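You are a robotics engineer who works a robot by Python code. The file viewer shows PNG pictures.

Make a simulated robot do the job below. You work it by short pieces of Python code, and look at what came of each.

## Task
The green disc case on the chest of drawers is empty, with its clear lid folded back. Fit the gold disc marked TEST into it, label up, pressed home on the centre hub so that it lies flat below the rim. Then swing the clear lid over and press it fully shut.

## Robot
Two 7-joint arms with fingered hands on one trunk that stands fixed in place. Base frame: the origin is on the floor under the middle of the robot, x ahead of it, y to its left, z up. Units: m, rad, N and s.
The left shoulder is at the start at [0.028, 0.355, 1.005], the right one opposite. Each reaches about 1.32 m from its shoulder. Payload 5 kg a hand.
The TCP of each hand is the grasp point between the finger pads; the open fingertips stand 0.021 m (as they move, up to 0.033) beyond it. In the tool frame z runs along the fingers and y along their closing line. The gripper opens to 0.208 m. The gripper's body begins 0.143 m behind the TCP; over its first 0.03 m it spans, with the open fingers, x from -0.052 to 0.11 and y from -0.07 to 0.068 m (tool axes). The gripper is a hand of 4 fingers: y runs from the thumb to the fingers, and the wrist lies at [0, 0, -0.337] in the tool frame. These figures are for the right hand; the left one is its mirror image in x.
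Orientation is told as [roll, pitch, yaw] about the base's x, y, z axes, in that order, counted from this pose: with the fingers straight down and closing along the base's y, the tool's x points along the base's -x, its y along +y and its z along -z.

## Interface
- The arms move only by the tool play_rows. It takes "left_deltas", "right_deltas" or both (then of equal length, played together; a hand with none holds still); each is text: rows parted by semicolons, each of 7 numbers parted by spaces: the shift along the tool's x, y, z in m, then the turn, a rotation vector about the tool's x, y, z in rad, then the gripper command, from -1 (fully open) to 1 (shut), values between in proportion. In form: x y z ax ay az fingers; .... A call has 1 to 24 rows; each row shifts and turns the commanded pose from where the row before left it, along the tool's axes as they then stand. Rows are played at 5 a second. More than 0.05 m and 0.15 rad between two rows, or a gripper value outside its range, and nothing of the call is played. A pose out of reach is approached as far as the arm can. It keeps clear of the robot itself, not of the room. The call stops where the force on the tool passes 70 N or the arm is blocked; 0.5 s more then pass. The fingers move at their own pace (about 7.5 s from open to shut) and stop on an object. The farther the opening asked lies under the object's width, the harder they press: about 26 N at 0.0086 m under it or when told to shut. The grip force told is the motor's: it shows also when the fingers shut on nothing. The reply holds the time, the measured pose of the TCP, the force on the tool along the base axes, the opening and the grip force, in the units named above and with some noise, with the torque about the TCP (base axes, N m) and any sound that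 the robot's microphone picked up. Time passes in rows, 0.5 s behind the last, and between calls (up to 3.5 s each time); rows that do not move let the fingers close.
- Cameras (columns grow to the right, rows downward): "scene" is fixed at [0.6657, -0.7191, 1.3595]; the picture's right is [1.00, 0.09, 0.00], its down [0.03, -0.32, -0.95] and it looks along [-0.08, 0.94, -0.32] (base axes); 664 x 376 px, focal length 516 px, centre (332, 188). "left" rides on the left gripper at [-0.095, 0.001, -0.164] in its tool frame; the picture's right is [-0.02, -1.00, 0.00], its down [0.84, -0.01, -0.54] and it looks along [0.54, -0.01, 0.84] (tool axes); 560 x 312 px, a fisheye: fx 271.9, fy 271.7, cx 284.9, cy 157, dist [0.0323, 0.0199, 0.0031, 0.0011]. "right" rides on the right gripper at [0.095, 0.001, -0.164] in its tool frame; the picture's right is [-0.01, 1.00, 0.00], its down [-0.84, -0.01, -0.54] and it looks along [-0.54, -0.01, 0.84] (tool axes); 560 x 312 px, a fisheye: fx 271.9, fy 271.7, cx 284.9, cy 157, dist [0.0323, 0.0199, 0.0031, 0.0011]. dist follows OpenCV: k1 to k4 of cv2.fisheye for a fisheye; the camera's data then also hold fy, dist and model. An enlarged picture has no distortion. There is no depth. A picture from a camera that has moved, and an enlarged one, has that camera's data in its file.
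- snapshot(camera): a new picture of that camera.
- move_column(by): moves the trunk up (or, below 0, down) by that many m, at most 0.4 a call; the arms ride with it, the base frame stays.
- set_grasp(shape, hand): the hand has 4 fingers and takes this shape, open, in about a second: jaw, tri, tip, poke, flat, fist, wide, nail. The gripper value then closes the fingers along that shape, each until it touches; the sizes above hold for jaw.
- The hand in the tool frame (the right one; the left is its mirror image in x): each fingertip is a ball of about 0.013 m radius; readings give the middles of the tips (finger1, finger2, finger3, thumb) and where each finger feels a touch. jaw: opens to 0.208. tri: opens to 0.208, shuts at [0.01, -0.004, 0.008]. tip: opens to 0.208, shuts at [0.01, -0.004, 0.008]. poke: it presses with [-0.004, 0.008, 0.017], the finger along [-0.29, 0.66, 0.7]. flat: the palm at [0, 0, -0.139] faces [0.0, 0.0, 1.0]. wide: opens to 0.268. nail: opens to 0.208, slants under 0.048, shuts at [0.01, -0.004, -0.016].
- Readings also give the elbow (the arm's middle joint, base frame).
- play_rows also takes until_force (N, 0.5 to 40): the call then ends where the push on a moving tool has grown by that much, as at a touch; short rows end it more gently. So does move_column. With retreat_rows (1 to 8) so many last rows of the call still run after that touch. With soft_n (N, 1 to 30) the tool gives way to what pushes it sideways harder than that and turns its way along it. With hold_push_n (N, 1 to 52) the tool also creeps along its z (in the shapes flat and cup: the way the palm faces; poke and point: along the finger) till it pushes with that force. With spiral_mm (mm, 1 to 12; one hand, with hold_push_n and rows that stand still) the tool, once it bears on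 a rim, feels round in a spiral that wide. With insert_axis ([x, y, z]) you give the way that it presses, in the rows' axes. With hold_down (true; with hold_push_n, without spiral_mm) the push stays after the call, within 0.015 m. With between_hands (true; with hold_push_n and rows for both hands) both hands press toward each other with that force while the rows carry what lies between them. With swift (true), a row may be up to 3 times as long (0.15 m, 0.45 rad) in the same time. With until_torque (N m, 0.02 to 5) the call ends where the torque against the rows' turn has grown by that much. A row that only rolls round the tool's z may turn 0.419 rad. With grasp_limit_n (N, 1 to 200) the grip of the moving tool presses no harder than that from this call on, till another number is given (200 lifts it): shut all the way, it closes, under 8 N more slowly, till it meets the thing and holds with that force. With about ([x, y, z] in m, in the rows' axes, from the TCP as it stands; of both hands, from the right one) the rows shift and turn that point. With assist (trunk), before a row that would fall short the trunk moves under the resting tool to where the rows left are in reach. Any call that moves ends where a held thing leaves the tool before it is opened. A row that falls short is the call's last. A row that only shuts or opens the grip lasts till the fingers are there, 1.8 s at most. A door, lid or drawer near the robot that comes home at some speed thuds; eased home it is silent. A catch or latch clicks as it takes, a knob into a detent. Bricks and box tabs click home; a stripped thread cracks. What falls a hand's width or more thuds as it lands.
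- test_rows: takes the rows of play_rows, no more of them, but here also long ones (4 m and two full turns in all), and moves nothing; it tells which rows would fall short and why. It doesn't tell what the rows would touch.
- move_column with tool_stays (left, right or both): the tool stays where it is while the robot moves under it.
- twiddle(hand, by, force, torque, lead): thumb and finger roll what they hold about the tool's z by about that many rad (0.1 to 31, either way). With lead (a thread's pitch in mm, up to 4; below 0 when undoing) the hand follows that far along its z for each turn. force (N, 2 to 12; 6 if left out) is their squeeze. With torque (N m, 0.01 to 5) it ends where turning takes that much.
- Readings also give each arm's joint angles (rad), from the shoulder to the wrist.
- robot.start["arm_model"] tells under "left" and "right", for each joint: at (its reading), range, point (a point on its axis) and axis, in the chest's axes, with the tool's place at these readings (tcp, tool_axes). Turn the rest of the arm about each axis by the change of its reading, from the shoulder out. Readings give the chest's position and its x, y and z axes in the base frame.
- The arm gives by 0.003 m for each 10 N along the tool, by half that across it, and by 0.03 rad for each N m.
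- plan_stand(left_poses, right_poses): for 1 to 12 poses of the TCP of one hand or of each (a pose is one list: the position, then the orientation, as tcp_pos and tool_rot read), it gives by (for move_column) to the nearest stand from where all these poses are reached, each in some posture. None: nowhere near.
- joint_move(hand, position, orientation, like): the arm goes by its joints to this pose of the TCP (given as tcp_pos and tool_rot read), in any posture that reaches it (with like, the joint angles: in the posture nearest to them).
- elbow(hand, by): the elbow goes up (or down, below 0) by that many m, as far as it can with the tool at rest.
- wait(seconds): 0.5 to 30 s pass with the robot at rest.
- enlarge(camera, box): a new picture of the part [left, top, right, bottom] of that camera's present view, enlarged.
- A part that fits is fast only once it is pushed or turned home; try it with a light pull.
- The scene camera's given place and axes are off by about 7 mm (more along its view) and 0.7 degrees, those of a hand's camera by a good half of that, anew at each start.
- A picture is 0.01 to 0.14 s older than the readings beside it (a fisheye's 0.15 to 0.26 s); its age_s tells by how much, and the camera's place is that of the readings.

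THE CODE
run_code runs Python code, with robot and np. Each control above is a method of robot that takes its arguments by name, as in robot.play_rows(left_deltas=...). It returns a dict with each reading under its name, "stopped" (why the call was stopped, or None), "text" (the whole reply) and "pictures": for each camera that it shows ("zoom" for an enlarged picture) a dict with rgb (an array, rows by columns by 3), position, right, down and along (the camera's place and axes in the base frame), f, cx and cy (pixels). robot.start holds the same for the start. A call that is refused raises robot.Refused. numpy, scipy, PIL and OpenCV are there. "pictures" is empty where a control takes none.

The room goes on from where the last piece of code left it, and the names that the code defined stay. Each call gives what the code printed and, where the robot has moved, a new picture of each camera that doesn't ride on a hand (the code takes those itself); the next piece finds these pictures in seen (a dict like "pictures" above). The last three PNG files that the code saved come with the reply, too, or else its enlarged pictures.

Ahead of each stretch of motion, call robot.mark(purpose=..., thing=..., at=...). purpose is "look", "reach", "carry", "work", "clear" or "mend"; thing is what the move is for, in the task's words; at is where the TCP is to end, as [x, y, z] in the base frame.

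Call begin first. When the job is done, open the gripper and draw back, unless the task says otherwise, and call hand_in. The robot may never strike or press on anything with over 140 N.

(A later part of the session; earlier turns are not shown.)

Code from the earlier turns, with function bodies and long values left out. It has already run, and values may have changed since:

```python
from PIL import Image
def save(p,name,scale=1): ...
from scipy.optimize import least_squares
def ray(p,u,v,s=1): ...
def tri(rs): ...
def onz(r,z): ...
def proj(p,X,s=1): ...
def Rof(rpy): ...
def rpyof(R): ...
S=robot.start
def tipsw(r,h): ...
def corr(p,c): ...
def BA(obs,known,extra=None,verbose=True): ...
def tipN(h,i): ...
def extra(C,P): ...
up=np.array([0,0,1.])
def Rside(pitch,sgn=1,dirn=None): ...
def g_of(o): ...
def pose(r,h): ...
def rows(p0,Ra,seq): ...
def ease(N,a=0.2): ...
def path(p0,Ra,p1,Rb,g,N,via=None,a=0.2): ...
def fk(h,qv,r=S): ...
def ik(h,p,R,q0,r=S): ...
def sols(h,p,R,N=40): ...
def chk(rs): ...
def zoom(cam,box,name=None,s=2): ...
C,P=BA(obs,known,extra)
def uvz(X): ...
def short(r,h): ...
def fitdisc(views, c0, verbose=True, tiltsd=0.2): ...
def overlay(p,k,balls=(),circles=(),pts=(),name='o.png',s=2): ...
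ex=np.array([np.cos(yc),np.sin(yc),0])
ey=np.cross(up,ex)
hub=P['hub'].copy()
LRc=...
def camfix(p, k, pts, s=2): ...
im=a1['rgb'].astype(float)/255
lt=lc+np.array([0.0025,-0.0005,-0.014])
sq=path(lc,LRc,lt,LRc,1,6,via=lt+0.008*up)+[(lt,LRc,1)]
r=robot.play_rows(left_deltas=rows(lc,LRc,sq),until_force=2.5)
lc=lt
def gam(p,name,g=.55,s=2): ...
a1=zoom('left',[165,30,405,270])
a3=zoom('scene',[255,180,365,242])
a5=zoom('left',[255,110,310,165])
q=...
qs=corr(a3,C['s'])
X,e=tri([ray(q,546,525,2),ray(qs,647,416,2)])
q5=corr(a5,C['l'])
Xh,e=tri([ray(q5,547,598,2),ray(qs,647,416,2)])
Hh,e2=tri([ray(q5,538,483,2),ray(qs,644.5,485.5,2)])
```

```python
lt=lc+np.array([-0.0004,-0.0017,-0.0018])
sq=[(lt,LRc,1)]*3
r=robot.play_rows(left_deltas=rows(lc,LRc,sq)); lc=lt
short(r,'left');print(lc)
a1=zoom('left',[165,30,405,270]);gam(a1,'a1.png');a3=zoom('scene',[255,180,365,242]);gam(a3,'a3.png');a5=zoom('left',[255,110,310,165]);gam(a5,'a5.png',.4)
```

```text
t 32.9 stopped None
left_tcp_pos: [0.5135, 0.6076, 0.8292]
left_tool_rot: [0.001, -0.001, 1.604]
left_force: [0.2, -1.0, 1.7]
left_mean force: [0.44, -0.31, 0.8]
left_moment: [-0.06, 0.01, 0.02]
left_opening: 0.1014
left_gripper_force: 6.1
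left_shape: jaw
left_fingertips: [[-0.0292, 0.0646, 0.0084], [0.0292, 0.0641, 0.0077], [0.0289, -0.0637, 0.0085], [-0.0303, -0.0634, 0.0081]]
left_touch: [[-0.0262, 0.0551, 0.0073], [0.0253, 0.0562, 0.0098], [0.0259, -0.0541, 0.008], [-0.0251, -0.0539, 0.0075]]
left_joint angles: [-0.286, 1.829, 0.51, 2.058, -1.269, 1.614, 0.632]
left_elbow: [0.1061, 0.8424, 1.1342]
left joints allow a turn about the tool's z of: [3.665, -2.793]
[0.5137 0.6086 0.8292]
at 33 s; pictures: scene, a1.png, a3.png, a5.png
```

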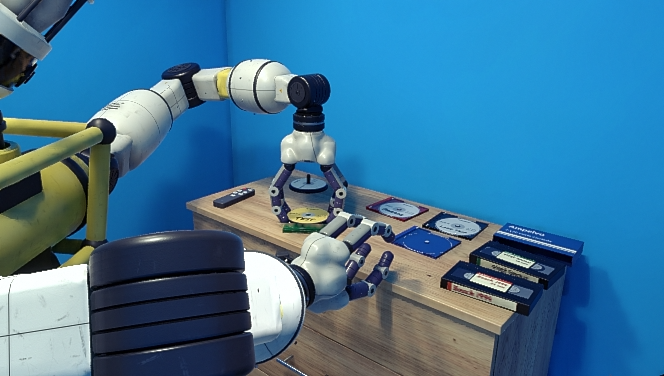

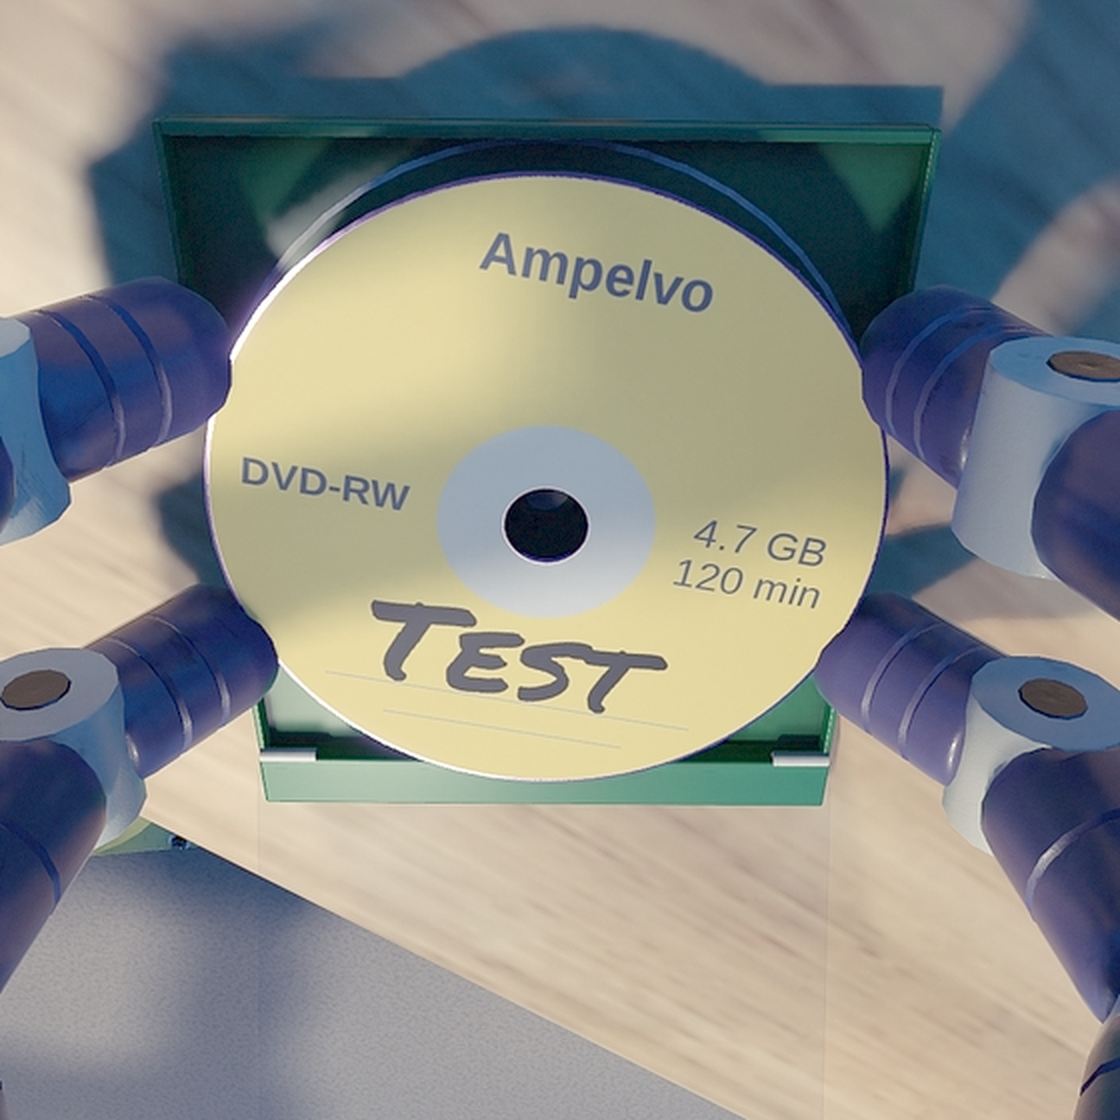

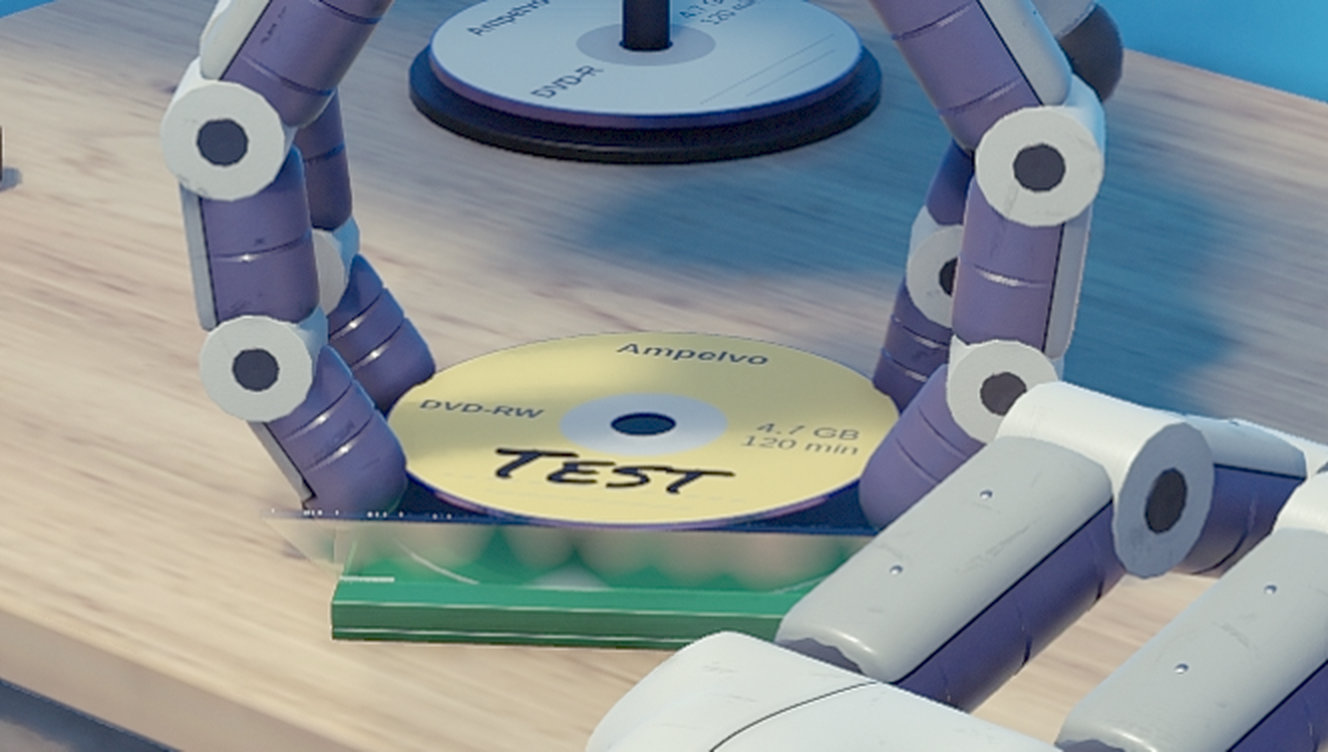

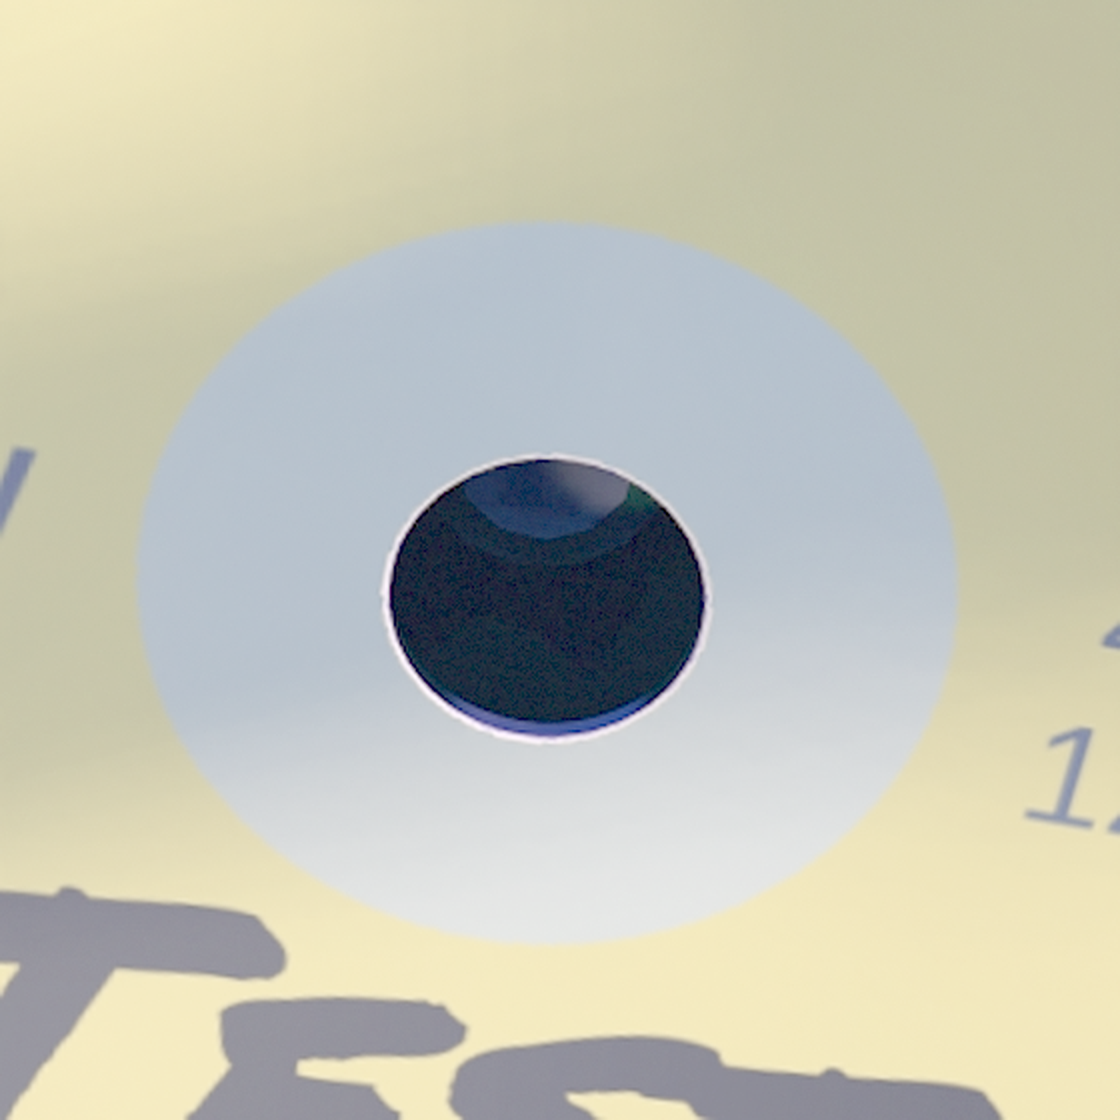

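```python
q=camfix(a1,'l',dict(A=(153,118),B=(940,125),HL=(260,756),HR=(829,761),SL=(267,801),SR=(822,805),HRi=(773,760),HLi=(316,756)))
X,e=tri([ray(q,546,525,2),ray(qs,643,424,2)]);print(X,e,X-hub)
q5=corr(a5,C['l'])
Xh,e=tri([ray(q5,547,598,2),ray(qs,643,424,2)]);Hh,e2=tri([ray(q5,547,463,2),ray(qs,644,485.5,2)]);print(Xh-Hh,e,e2)
```

```text
fix [-0.0011  0.0002 -0.0008  0.0018 -0.0015  0.0022] 0.5085519244799226
[0.5116 0.6104 0.823 ] [0.0003, 0.0003] [ 0.     -0.0004  0.0153]
[-0.0001  0.0005  0.015 ] [0.001, 0.001] [0.0008, 0.0008]
at 33 s; pictures: none, as the robot has not moved
```

```python
gL=g_of(0.122)
robot.mark(purpose='carry',thing='gold disc marked TEST',at=lc.tolist())
r=robot.play_rows(left_deltas=rows(lc,LRc,[(lc,LRc,gL)]*4))
short(r,'left');print(lc)
a1=zoom('left',[165,30,405,270]);gam(a1,'a1.png');a3=zoom('scene',[272,202,342,242]);gam(a3,'a3.png',.7);a5=zoom('left',[255,104,310,159]);gam(a5,'a5.png',.7)
```

```text
t 34.5 stopped None
left_tcp_pos: [0.5135, 0.6077, 0.8288]
left_tool_rot: [0.003, 0.0, 1.604]
left_force: [-0.3, -0.4, 0.9]
left_mean force: [-0.09, 0.04, 0.2]
left_moment: [-0.03, -0.01, -0.01]
left_opening: 0.1229
left_gripper_force: 0.0
left_shape: jaw
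left_fingertips: [[-0.0288, 0.0737, 0.0085], [0.0289, 0.0737, 0.0088], [0.0287, -0.0743, 0.0088], [-0.0305, -0.0743, 0.0083]]
left_joint angles: [-0.286, 1.829, 0.51, 2.058, -1.269, 1.614, 0.632]
left_elbow: [0.1061, 0.8424, 1.1342]
left joints allow a turn about the tool's z of: [3.665, -2.793]
[0.5137 0.6086 0.8292]
at 35 s; pictures: scene, a1.png, a3.png, a5.png
```

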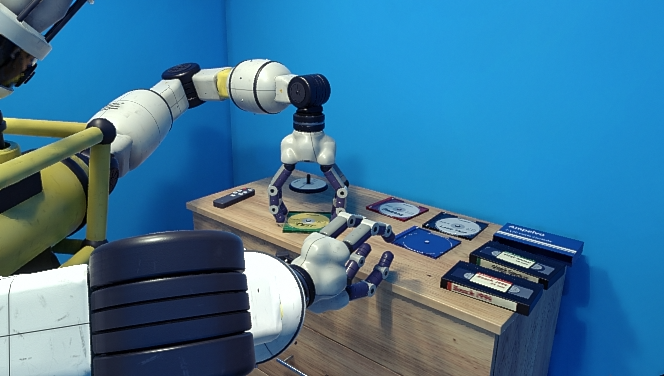

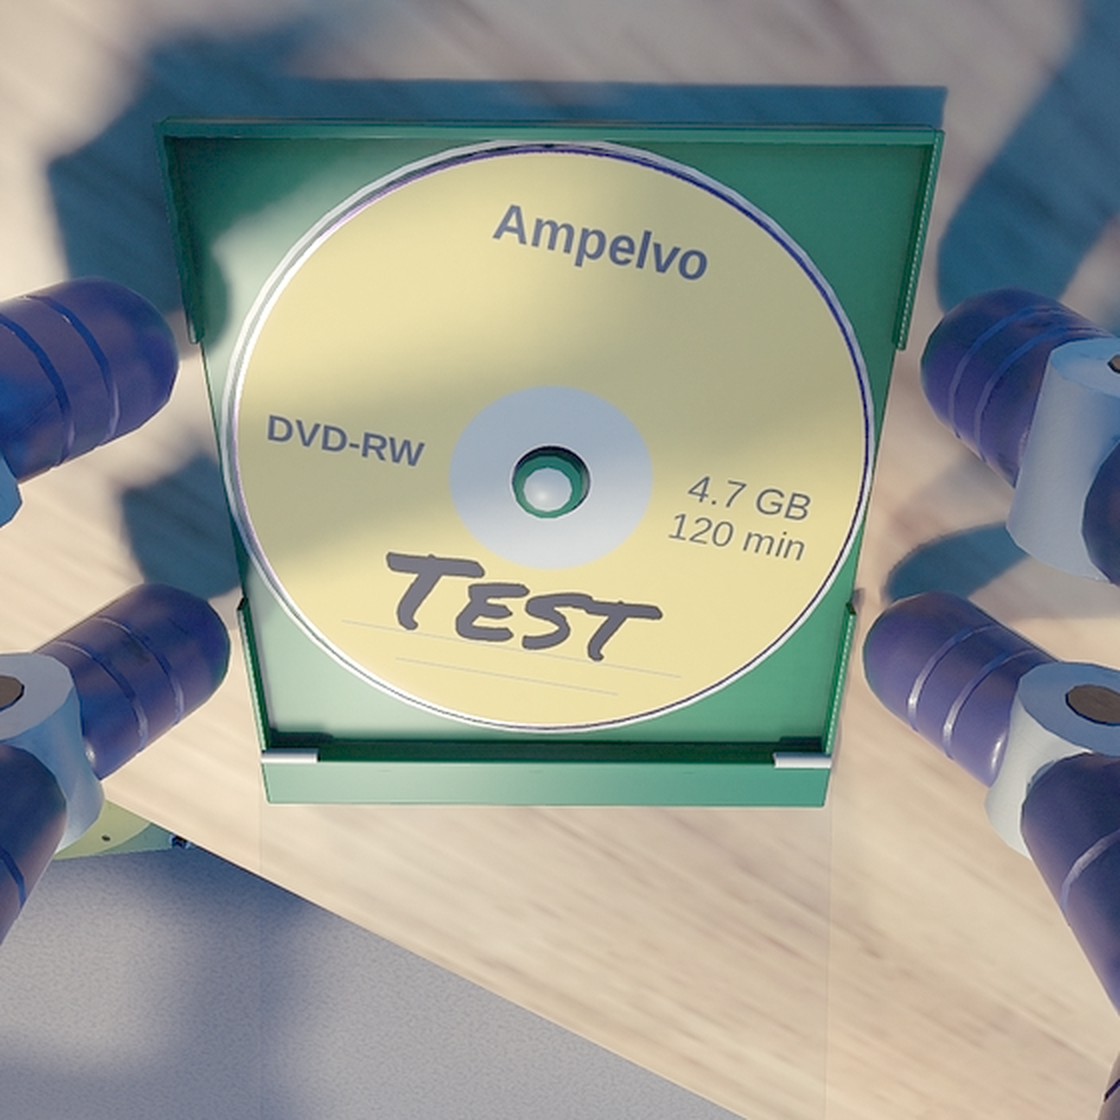

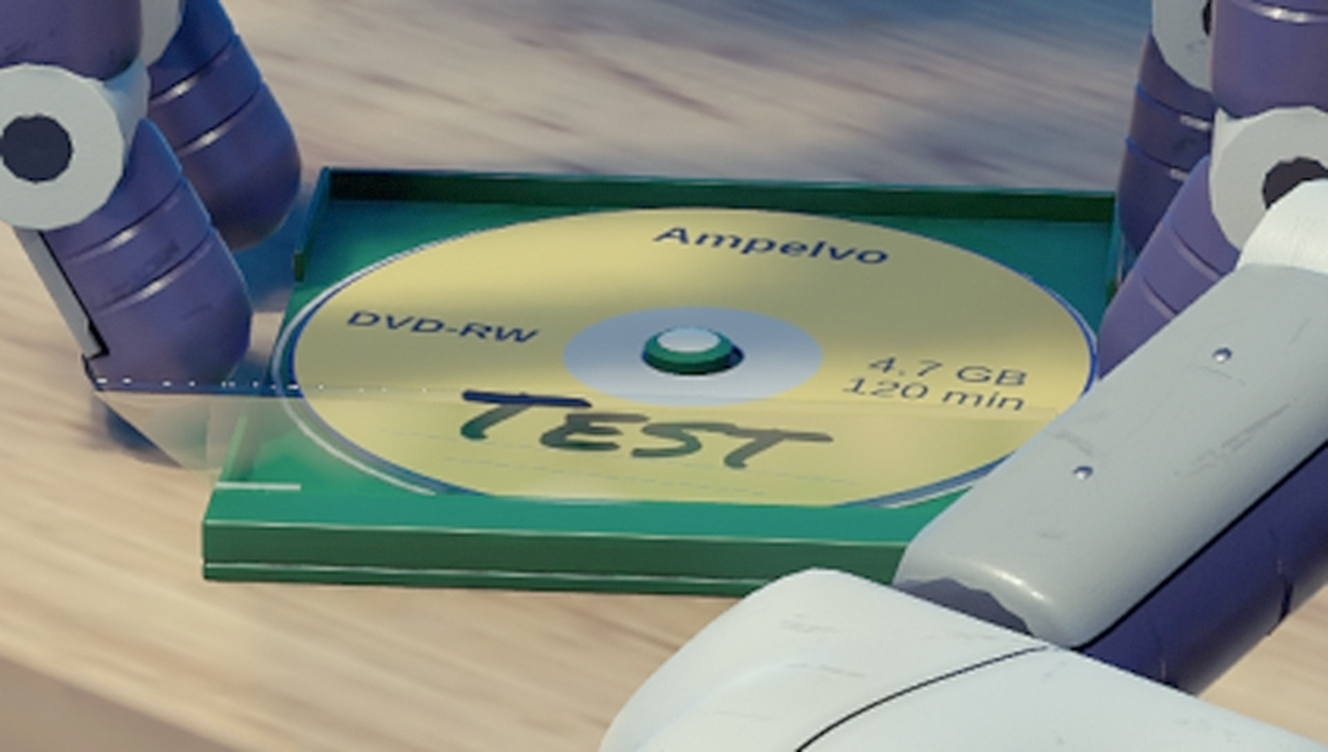

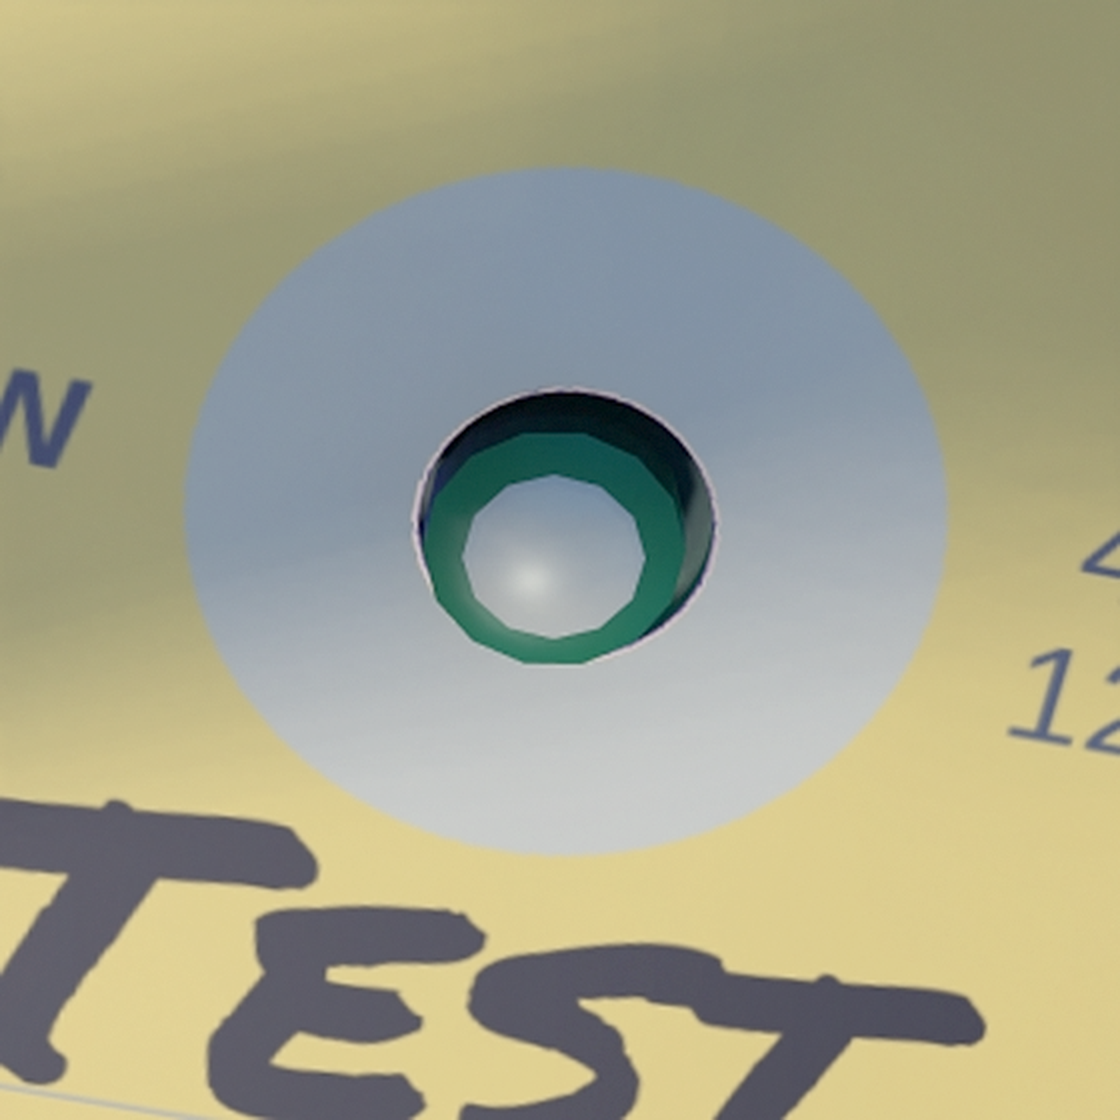

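```python
g2=g_of(0.016)
lu=lc+np.array([0,0,0.012]); ld=lc+np.array([-0.0008,0.001,0.004])
sq=path(lc,LRc,lu,LRc,gL,3)+[(lu,LRc,g2)]+path(lu,LRc,ld,LRc,g2,11)
robot.mark(purpose='reach',thing='gold disc marked TEST',at=ld.tolist())
r=robot.play_rows(left_deltas=rows(lc,LRc,sq)); lc=ld
short(r,'left')
b0=zoom('scene',[272,202,342,242]);gam(b0,'b0.png',.7)
if r['stopped'] is None and r['left_opening']<0.03:
    robot.mark(purpose='work',thing='gold disc marked TEST on the centre hub',at=(lc-0.008*up).tolist())
    r=robot.play_rows(left_deltas=rows(lc,LRc,[(lc,LRc,g2)]*10),hold_push_n=20)
    short(r,'left')
a1=zoom('left',[165,30,405,270]);gam(a1,'a1.png');a3=zoom('scene',[272,202,342,242]);gam(a3,'a3.png',.7)
```

```text
t 39.8 stopped None
left_tcp_pos: [0.5108, 0.6078, 0.8326]
left_tool_rot: [0.003, -0.001, 1.604]
left_force: [0.3, -0.7, 0.2]
left_moment: [0.07, 0.0, -0.02]
left_opening: 0.0156
left_gripper_force: 0.0
left_shape: jaw
left_fingertips: [[-0.0295, 0.0201, 0.0087], [0.0294, 0.0205, 0.0075], [0.029, -0.0211, 0.0084], [-0.0311, -0.0205, 0.0083]]
left_joint angles: [-0.291, 1.824, 0.527, 2.058, -1.267, 1.628, 0.634]
left_elbow: [0.1047, 0.8429, 1.1359]
left joints allow a turn about the tool's z of: [3.665, -2.793]
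t 42.3 stopped None
left_tcp_pos: [0.5122, 0.6073, 0.8285]
left_tool_rot: [-0.003, -0.003, 1.604]
left_force: [-0.6, 0.4, 18.7]
left_mean force: [-0.8, 0.14, 16.58]
left_moment: [-0.02, -0.04, -0.03]
left_opening: 0.015
left_gripper_force: 0.0
left_shape: jaw
left_fingertips: [[-0.029, 0.0198, 0.0091], [0.0294, 0.0205, 0.0075], [0.0295, -0.0201, 0.0084], [-0.0296, -0.021, 0.0085]]
left_touch: [[-0.0279, 0.0182, 0.0231], [0.0309, 0.0187, 0.022], [0.0314, -0.0182, 0.0236], [-0.0319, -0.0236, 0.0226]]
left_joint angles: [-0.293, 1.82, 0.52, 2.063, -1.278, 1.618, 0.635]
left_elbow: [0.1063, 0.845, 1.1291]
left joints allow a turn about the tool's z of: [3.665, -2.793]
at 42 s; pictures: scene, b0.png, a1.png, a3.png
```

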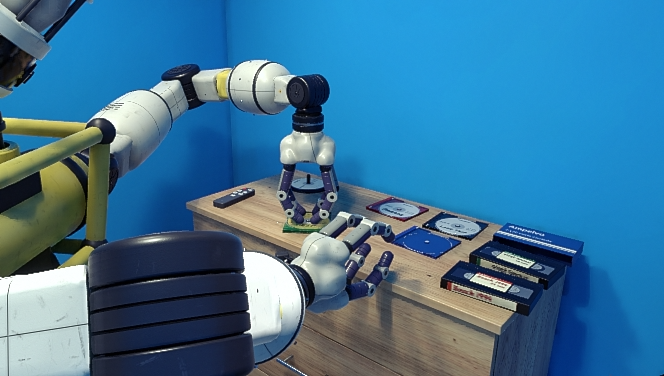

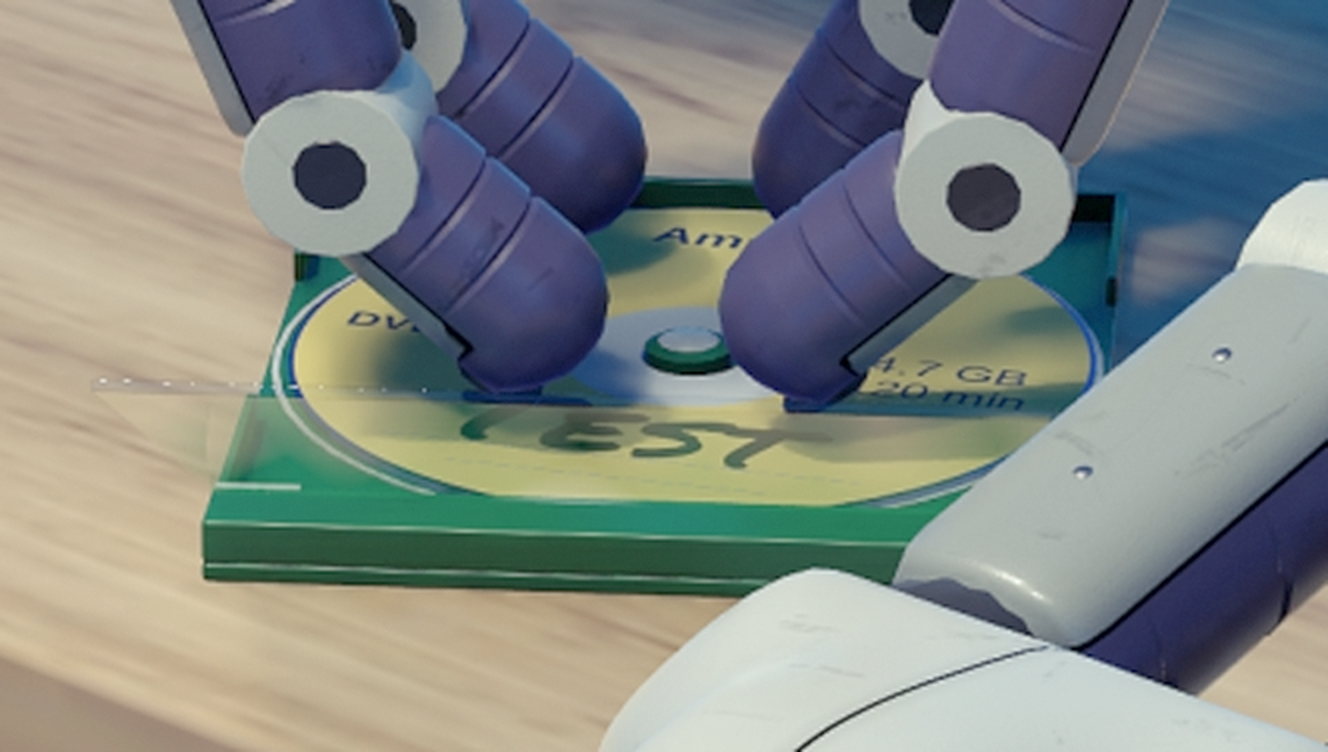

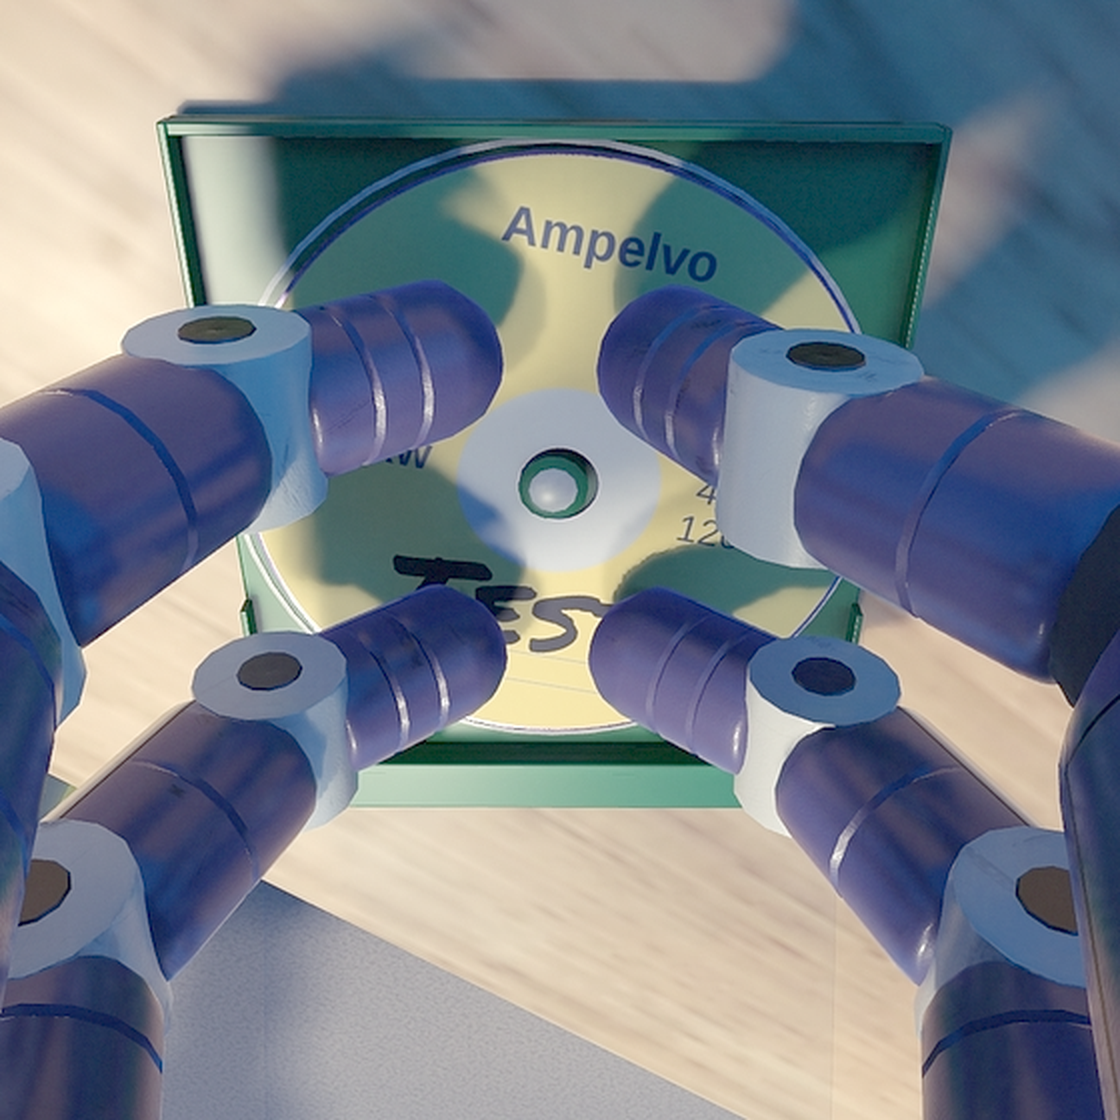

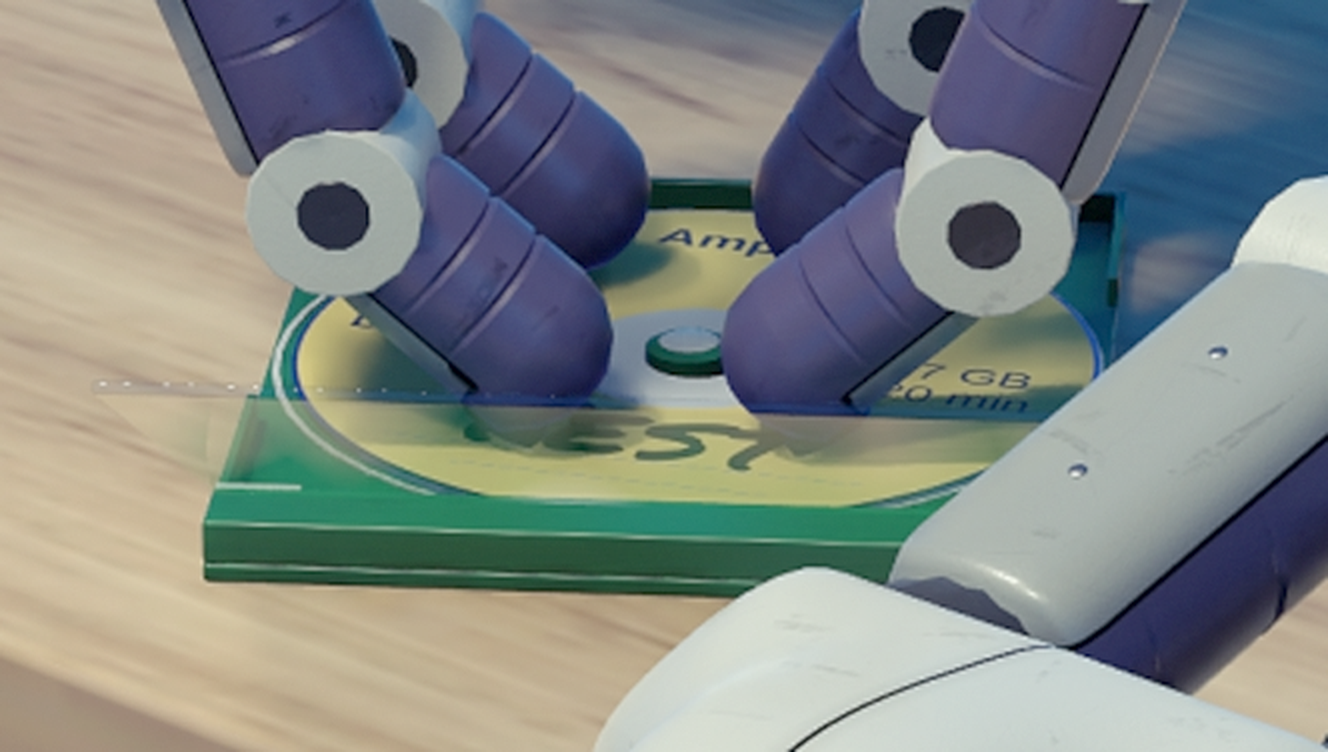

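```python
print(r['text']); print([k for k in r if k not in S])
a5=zoom('left',[257,104,312,159]);gam(a5,'a5.png',.7)
b1=zoom('scene',[421,207,491,247]);gam(b1,'b1.png',.7)
```

```text
t: 42.3
left_tcp_pos: [0.5122, 0.6073, 0.8285]
left_tool_rot: [-0.003, -0.003, 1.604]
left_force: [-0.6, 0.4, 18.7]
left_mean force: [-0.8, 0.14, 16.58]
left_moment: [-0.02, -0.04, -0.03]
left_opening: 0.015
left_gripper_force: 0.0
left_shape: jaw
left_fingertips: [[-0.029, 0.0198, 0.0091], [0.0294, 0.0205, 0.0075], [0.0295, -0.0201, 0.0084], [-0.0296, -0.021, 0.0085]]
left_touch: [[-0.0279, 0.0182, 0.0231], [0.0309, 0.0187, 0.022], [0.0314, -0.0182, 0.0236], [-0.0319, -0.0236, 0.0226]]
left_joint angles: [-0.293, 1.82, 0.52, 2.063, -1.278, 1.618, 0.635]
left_elbow: [0.1063, 0.845, 1.1291]
right_tcp_pos: [0.6927, 0.3032, 0.8843]
right_tool_rot: [1.568, 0.0, -0.616]
right_force: [-0.3, -0.2, -0.3]
right_mean force: [-0.22, -0.04, 0.01]
right_moment: [-0.02, 0.02, -0.01]
right_opening: 0.0197
right_gripper_force: 0.0
right_shape: jaw
right_fingertips: [[0.0292, 0.0228, 0.0068], [-0.0287, 0.0234, 0.0083], [-0.0293, -0.0228, 0.0076], [0.0289, -0.0218, 0.0079]]
right_joint angles: [1.892, 0.101, -2.101, 1.936, -0.379, -0.913, 2.299]
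right_elbow: [0.5233, -0.3714, 1.131]
left joints allow a turn about the tool's z of: [3.665, -2.793]
trunk travel left (down, up): [-0.384, 0.237]
chest position: [0.0079, -0.0005, 1.005]
chest axes: [[0.9995, 0.0, -0.0319], [0.0, 1.0, 0.0006], [0.0319, -0.0006, 0.9995]]
['left_mean force', 'left_touch', 'right_mean force', "left joints allow a turn about the tool's z of"]
at 42 s; pictures: a5.png, b1.png
```

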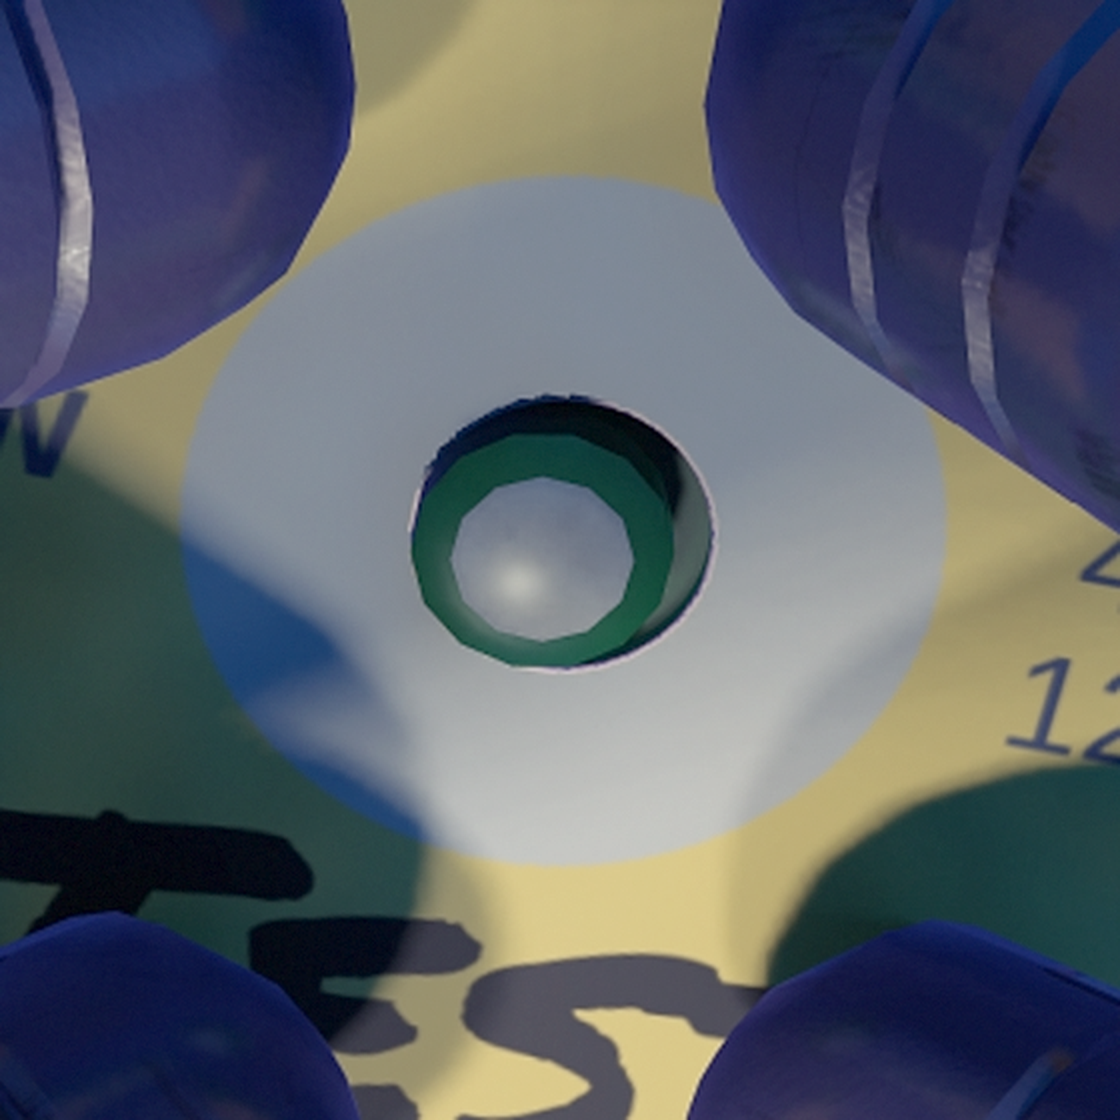

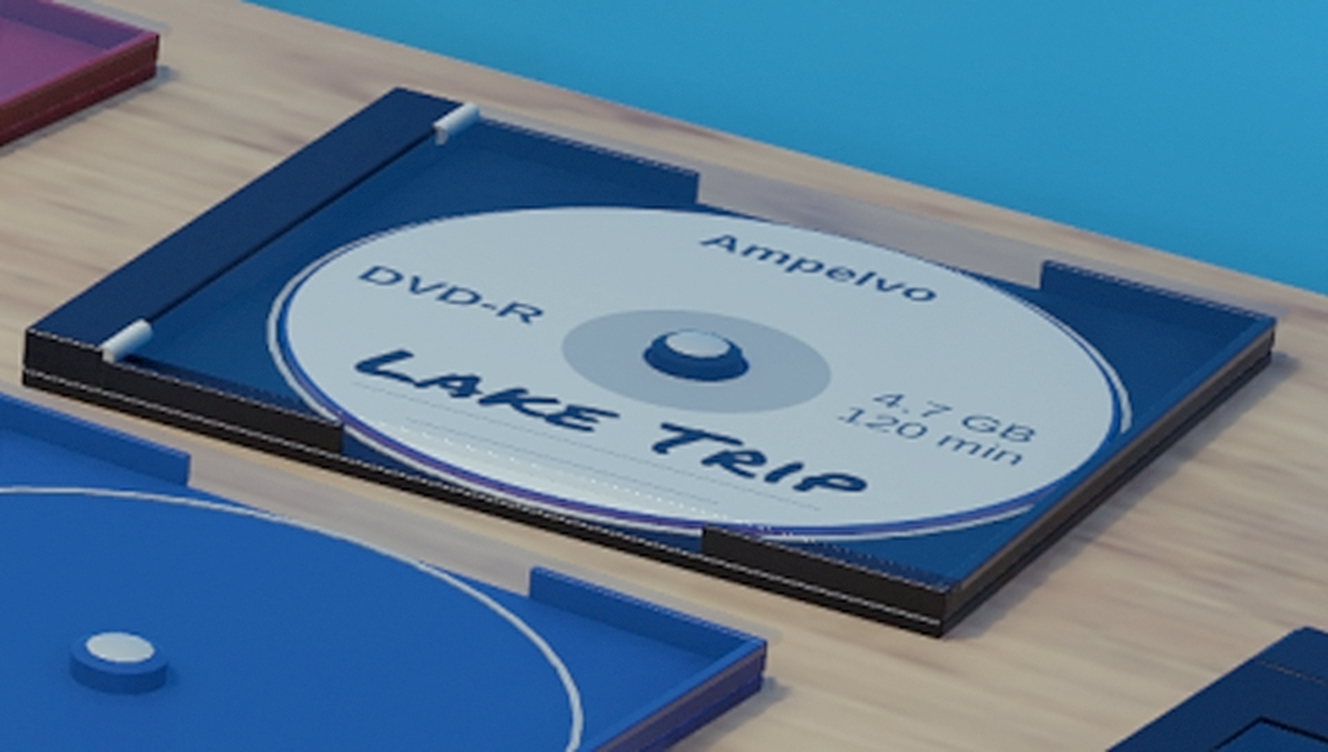

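```python
robot.mark(purpose='work',thing='gold disc marked TEST on the centre hub',at=[0.511,0.6075,0.8288])
sq=[(lc,LRc,g2)]*3+[(lc+np.array([-0.0003*k,0.00005*k,0]),LRc,g2) for k in range(1,4)]; sq+=[sq[-1]]*2
r=robot.play_rows(left_deltas=rows(lc,LRc,sq),hold_push_n=5); lc=sq[-1][0]
short(r,'left')
a5=zoom('left',[257,104,312,159]);gam(a5,'a5.png',.7);a3=zoom('scene',[272,202,342,242]);gam(a3,'a3.png',.7)
```

```text
t 44.4 stopped None
left_tcp_pos: [0.5106, 0.6094, 0.8262]
left_tool_rot: [-0.001, 0.002, 1.604]
left_force: [0.4, 0.2, 4.9]
left_mean force: [0.04, -0.45, 4.75]
left_moment: [-0.05, -0.08, -0.02]
left_opening: 0.0149
left_gripper_force: 0.0
left_shape: jaw
left_fingertips: [[-0.0294, 0.0202, 0.0083], [0.0287, 0.0205, 0.0087], [0.0296, -0.021, 0.0091], [-0.0286, -0.02, 0.0095]]
left_touch: [-, [0.0285, 0.0188, 0.0241], [0.0279, -0.0192, 0.0242], [-0.0347, -0.0227, 0.0237]]
left_joint angles: [-0.286, 1.815, 0.517, 2.063, -1.276, 1.623, 0.634]
left_elbow: [0.1029, 0.8448, 1.1311]
left joints allow a turn about the tool's z of: [3.665, -2.793]
at 44 s; pictures: scene, a5.png, a3.png
```

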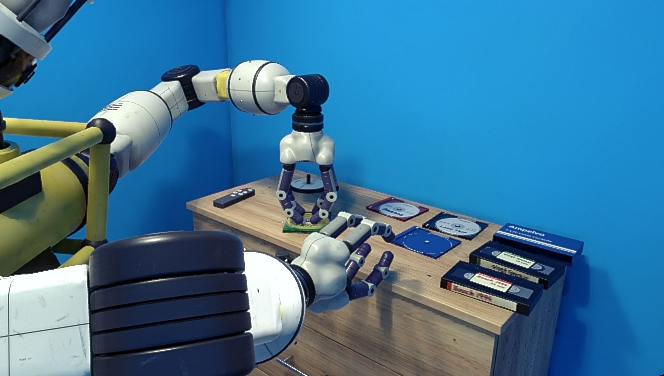

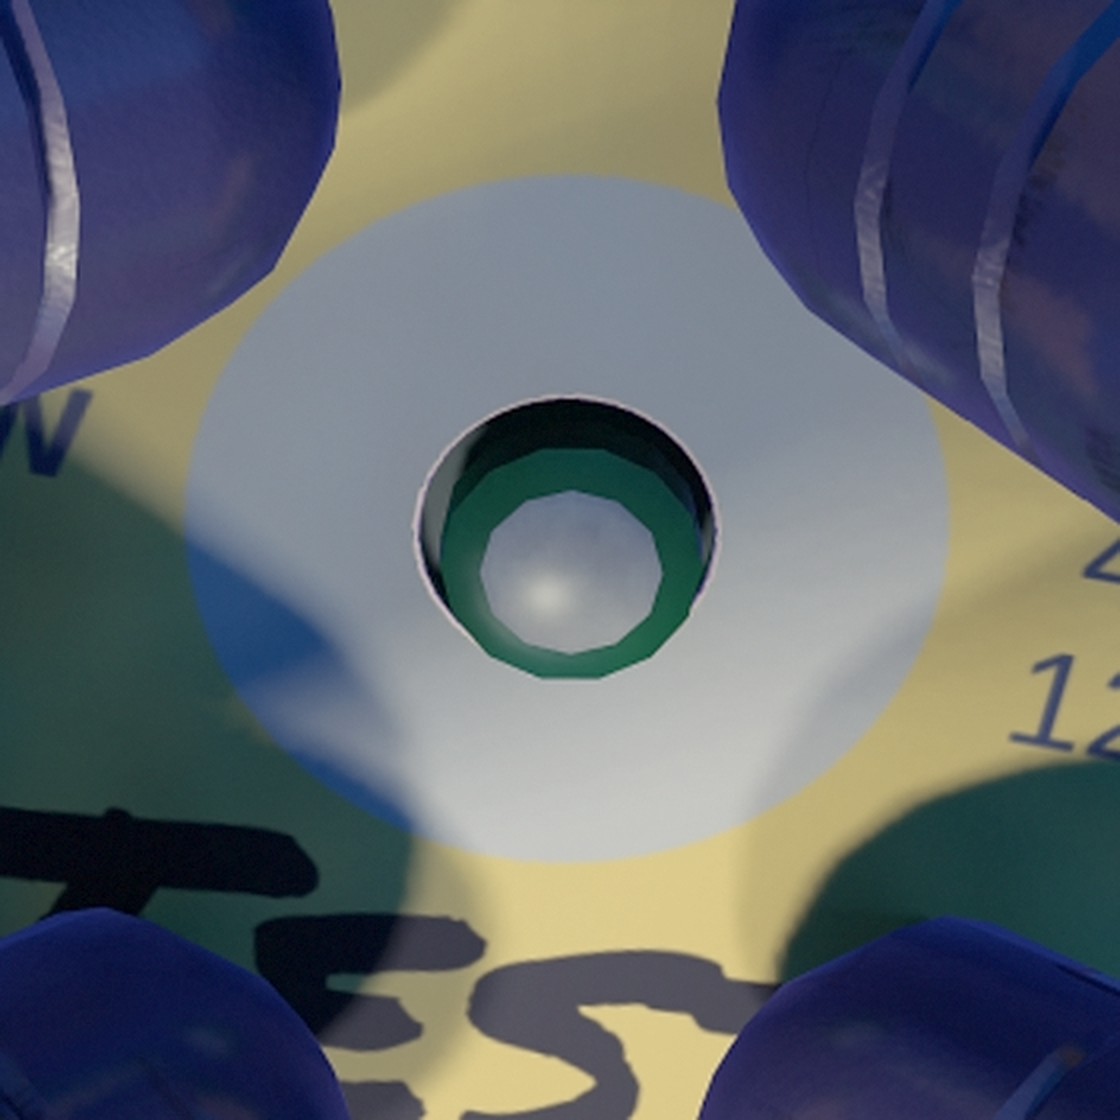

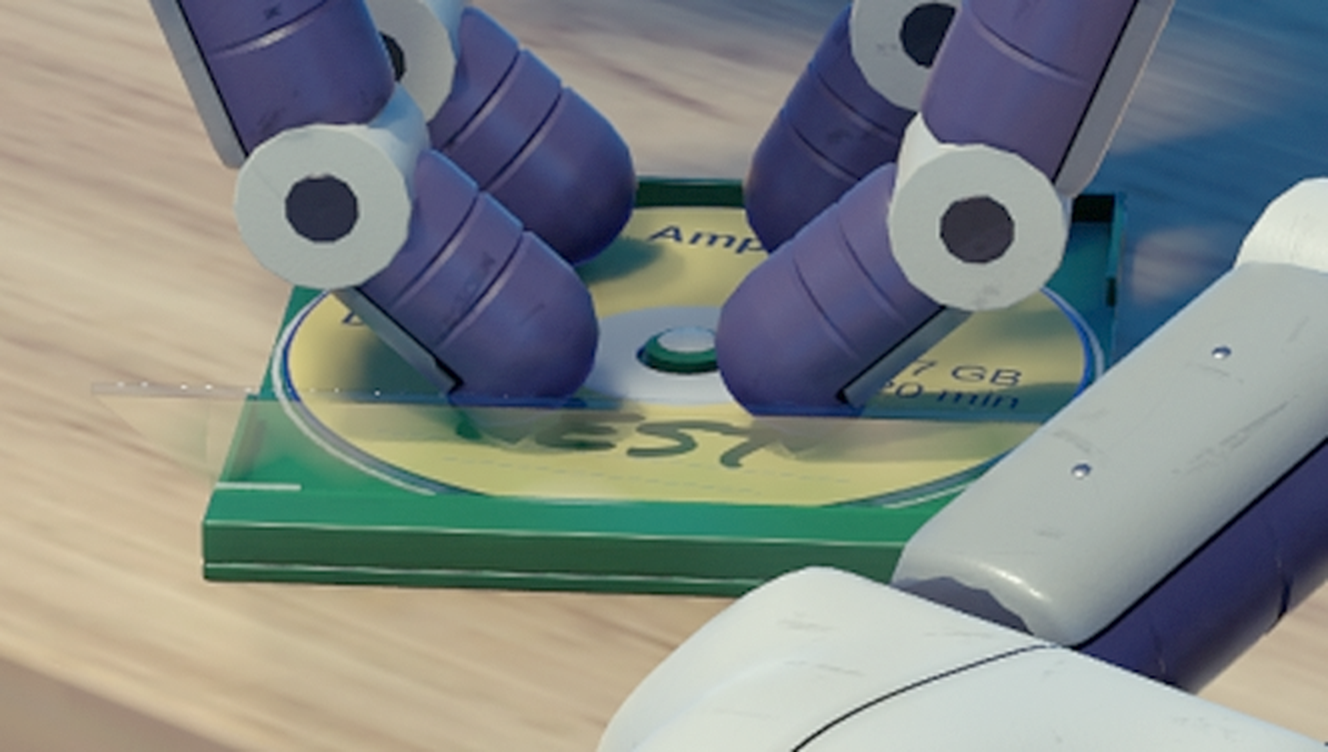

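```python
r=robot.play_rows(left_deltas=rows(lc,LRc,[(lc,LRc,g2)]*7),hold_push_n=32)
short(r,'left')
a5=zoom('left',[257,104,312,159]);gam(a5,'a5.png',.7);a3=zoom('scene',[272,202,342,242]);gam(a3,'a3.png',.7)
```

```text
t 46.3 stopped None
left_tcp_pos: [0.513, 0.6095, 0.8239]
left_tool_rot: [-0.014, -0.008, 1.6]
left_force: [4.8, 0.2, 24.9]
left_mean force: [-0.19, 0.77, 25.57]
left_moment: [0.13, -0.33, -0.08]
left_opening: 0.0147
left_gripper_force: 2.1
left_shape: jaw
left_fingertips: [[-0.0284, 0.0139, 0.006], [0.0284, 0.0134, 0.0052], [0.0291, -0.0139, 0.0055], [-0.0297, -0.0149, 0.0058]]
left_touch: [[-0.0248, 0.01, 0.0191], [0.0333, 0.0087, 0.0198], [0.0334, -0.0104, 0.0208], [-0.0253, -0.0165, 0.0208]]
left_joint angles: [-0.286, 1.813, 0.511, 2.072, -1.293, 1.611, 0.637]
left_elbow: [0.1027, 0.8442, 1.1264]
left joints allow a turn about the tool's z of: [3.665, -2.793]
at 46 s; pictures: scene, a5.png, a3.png
```

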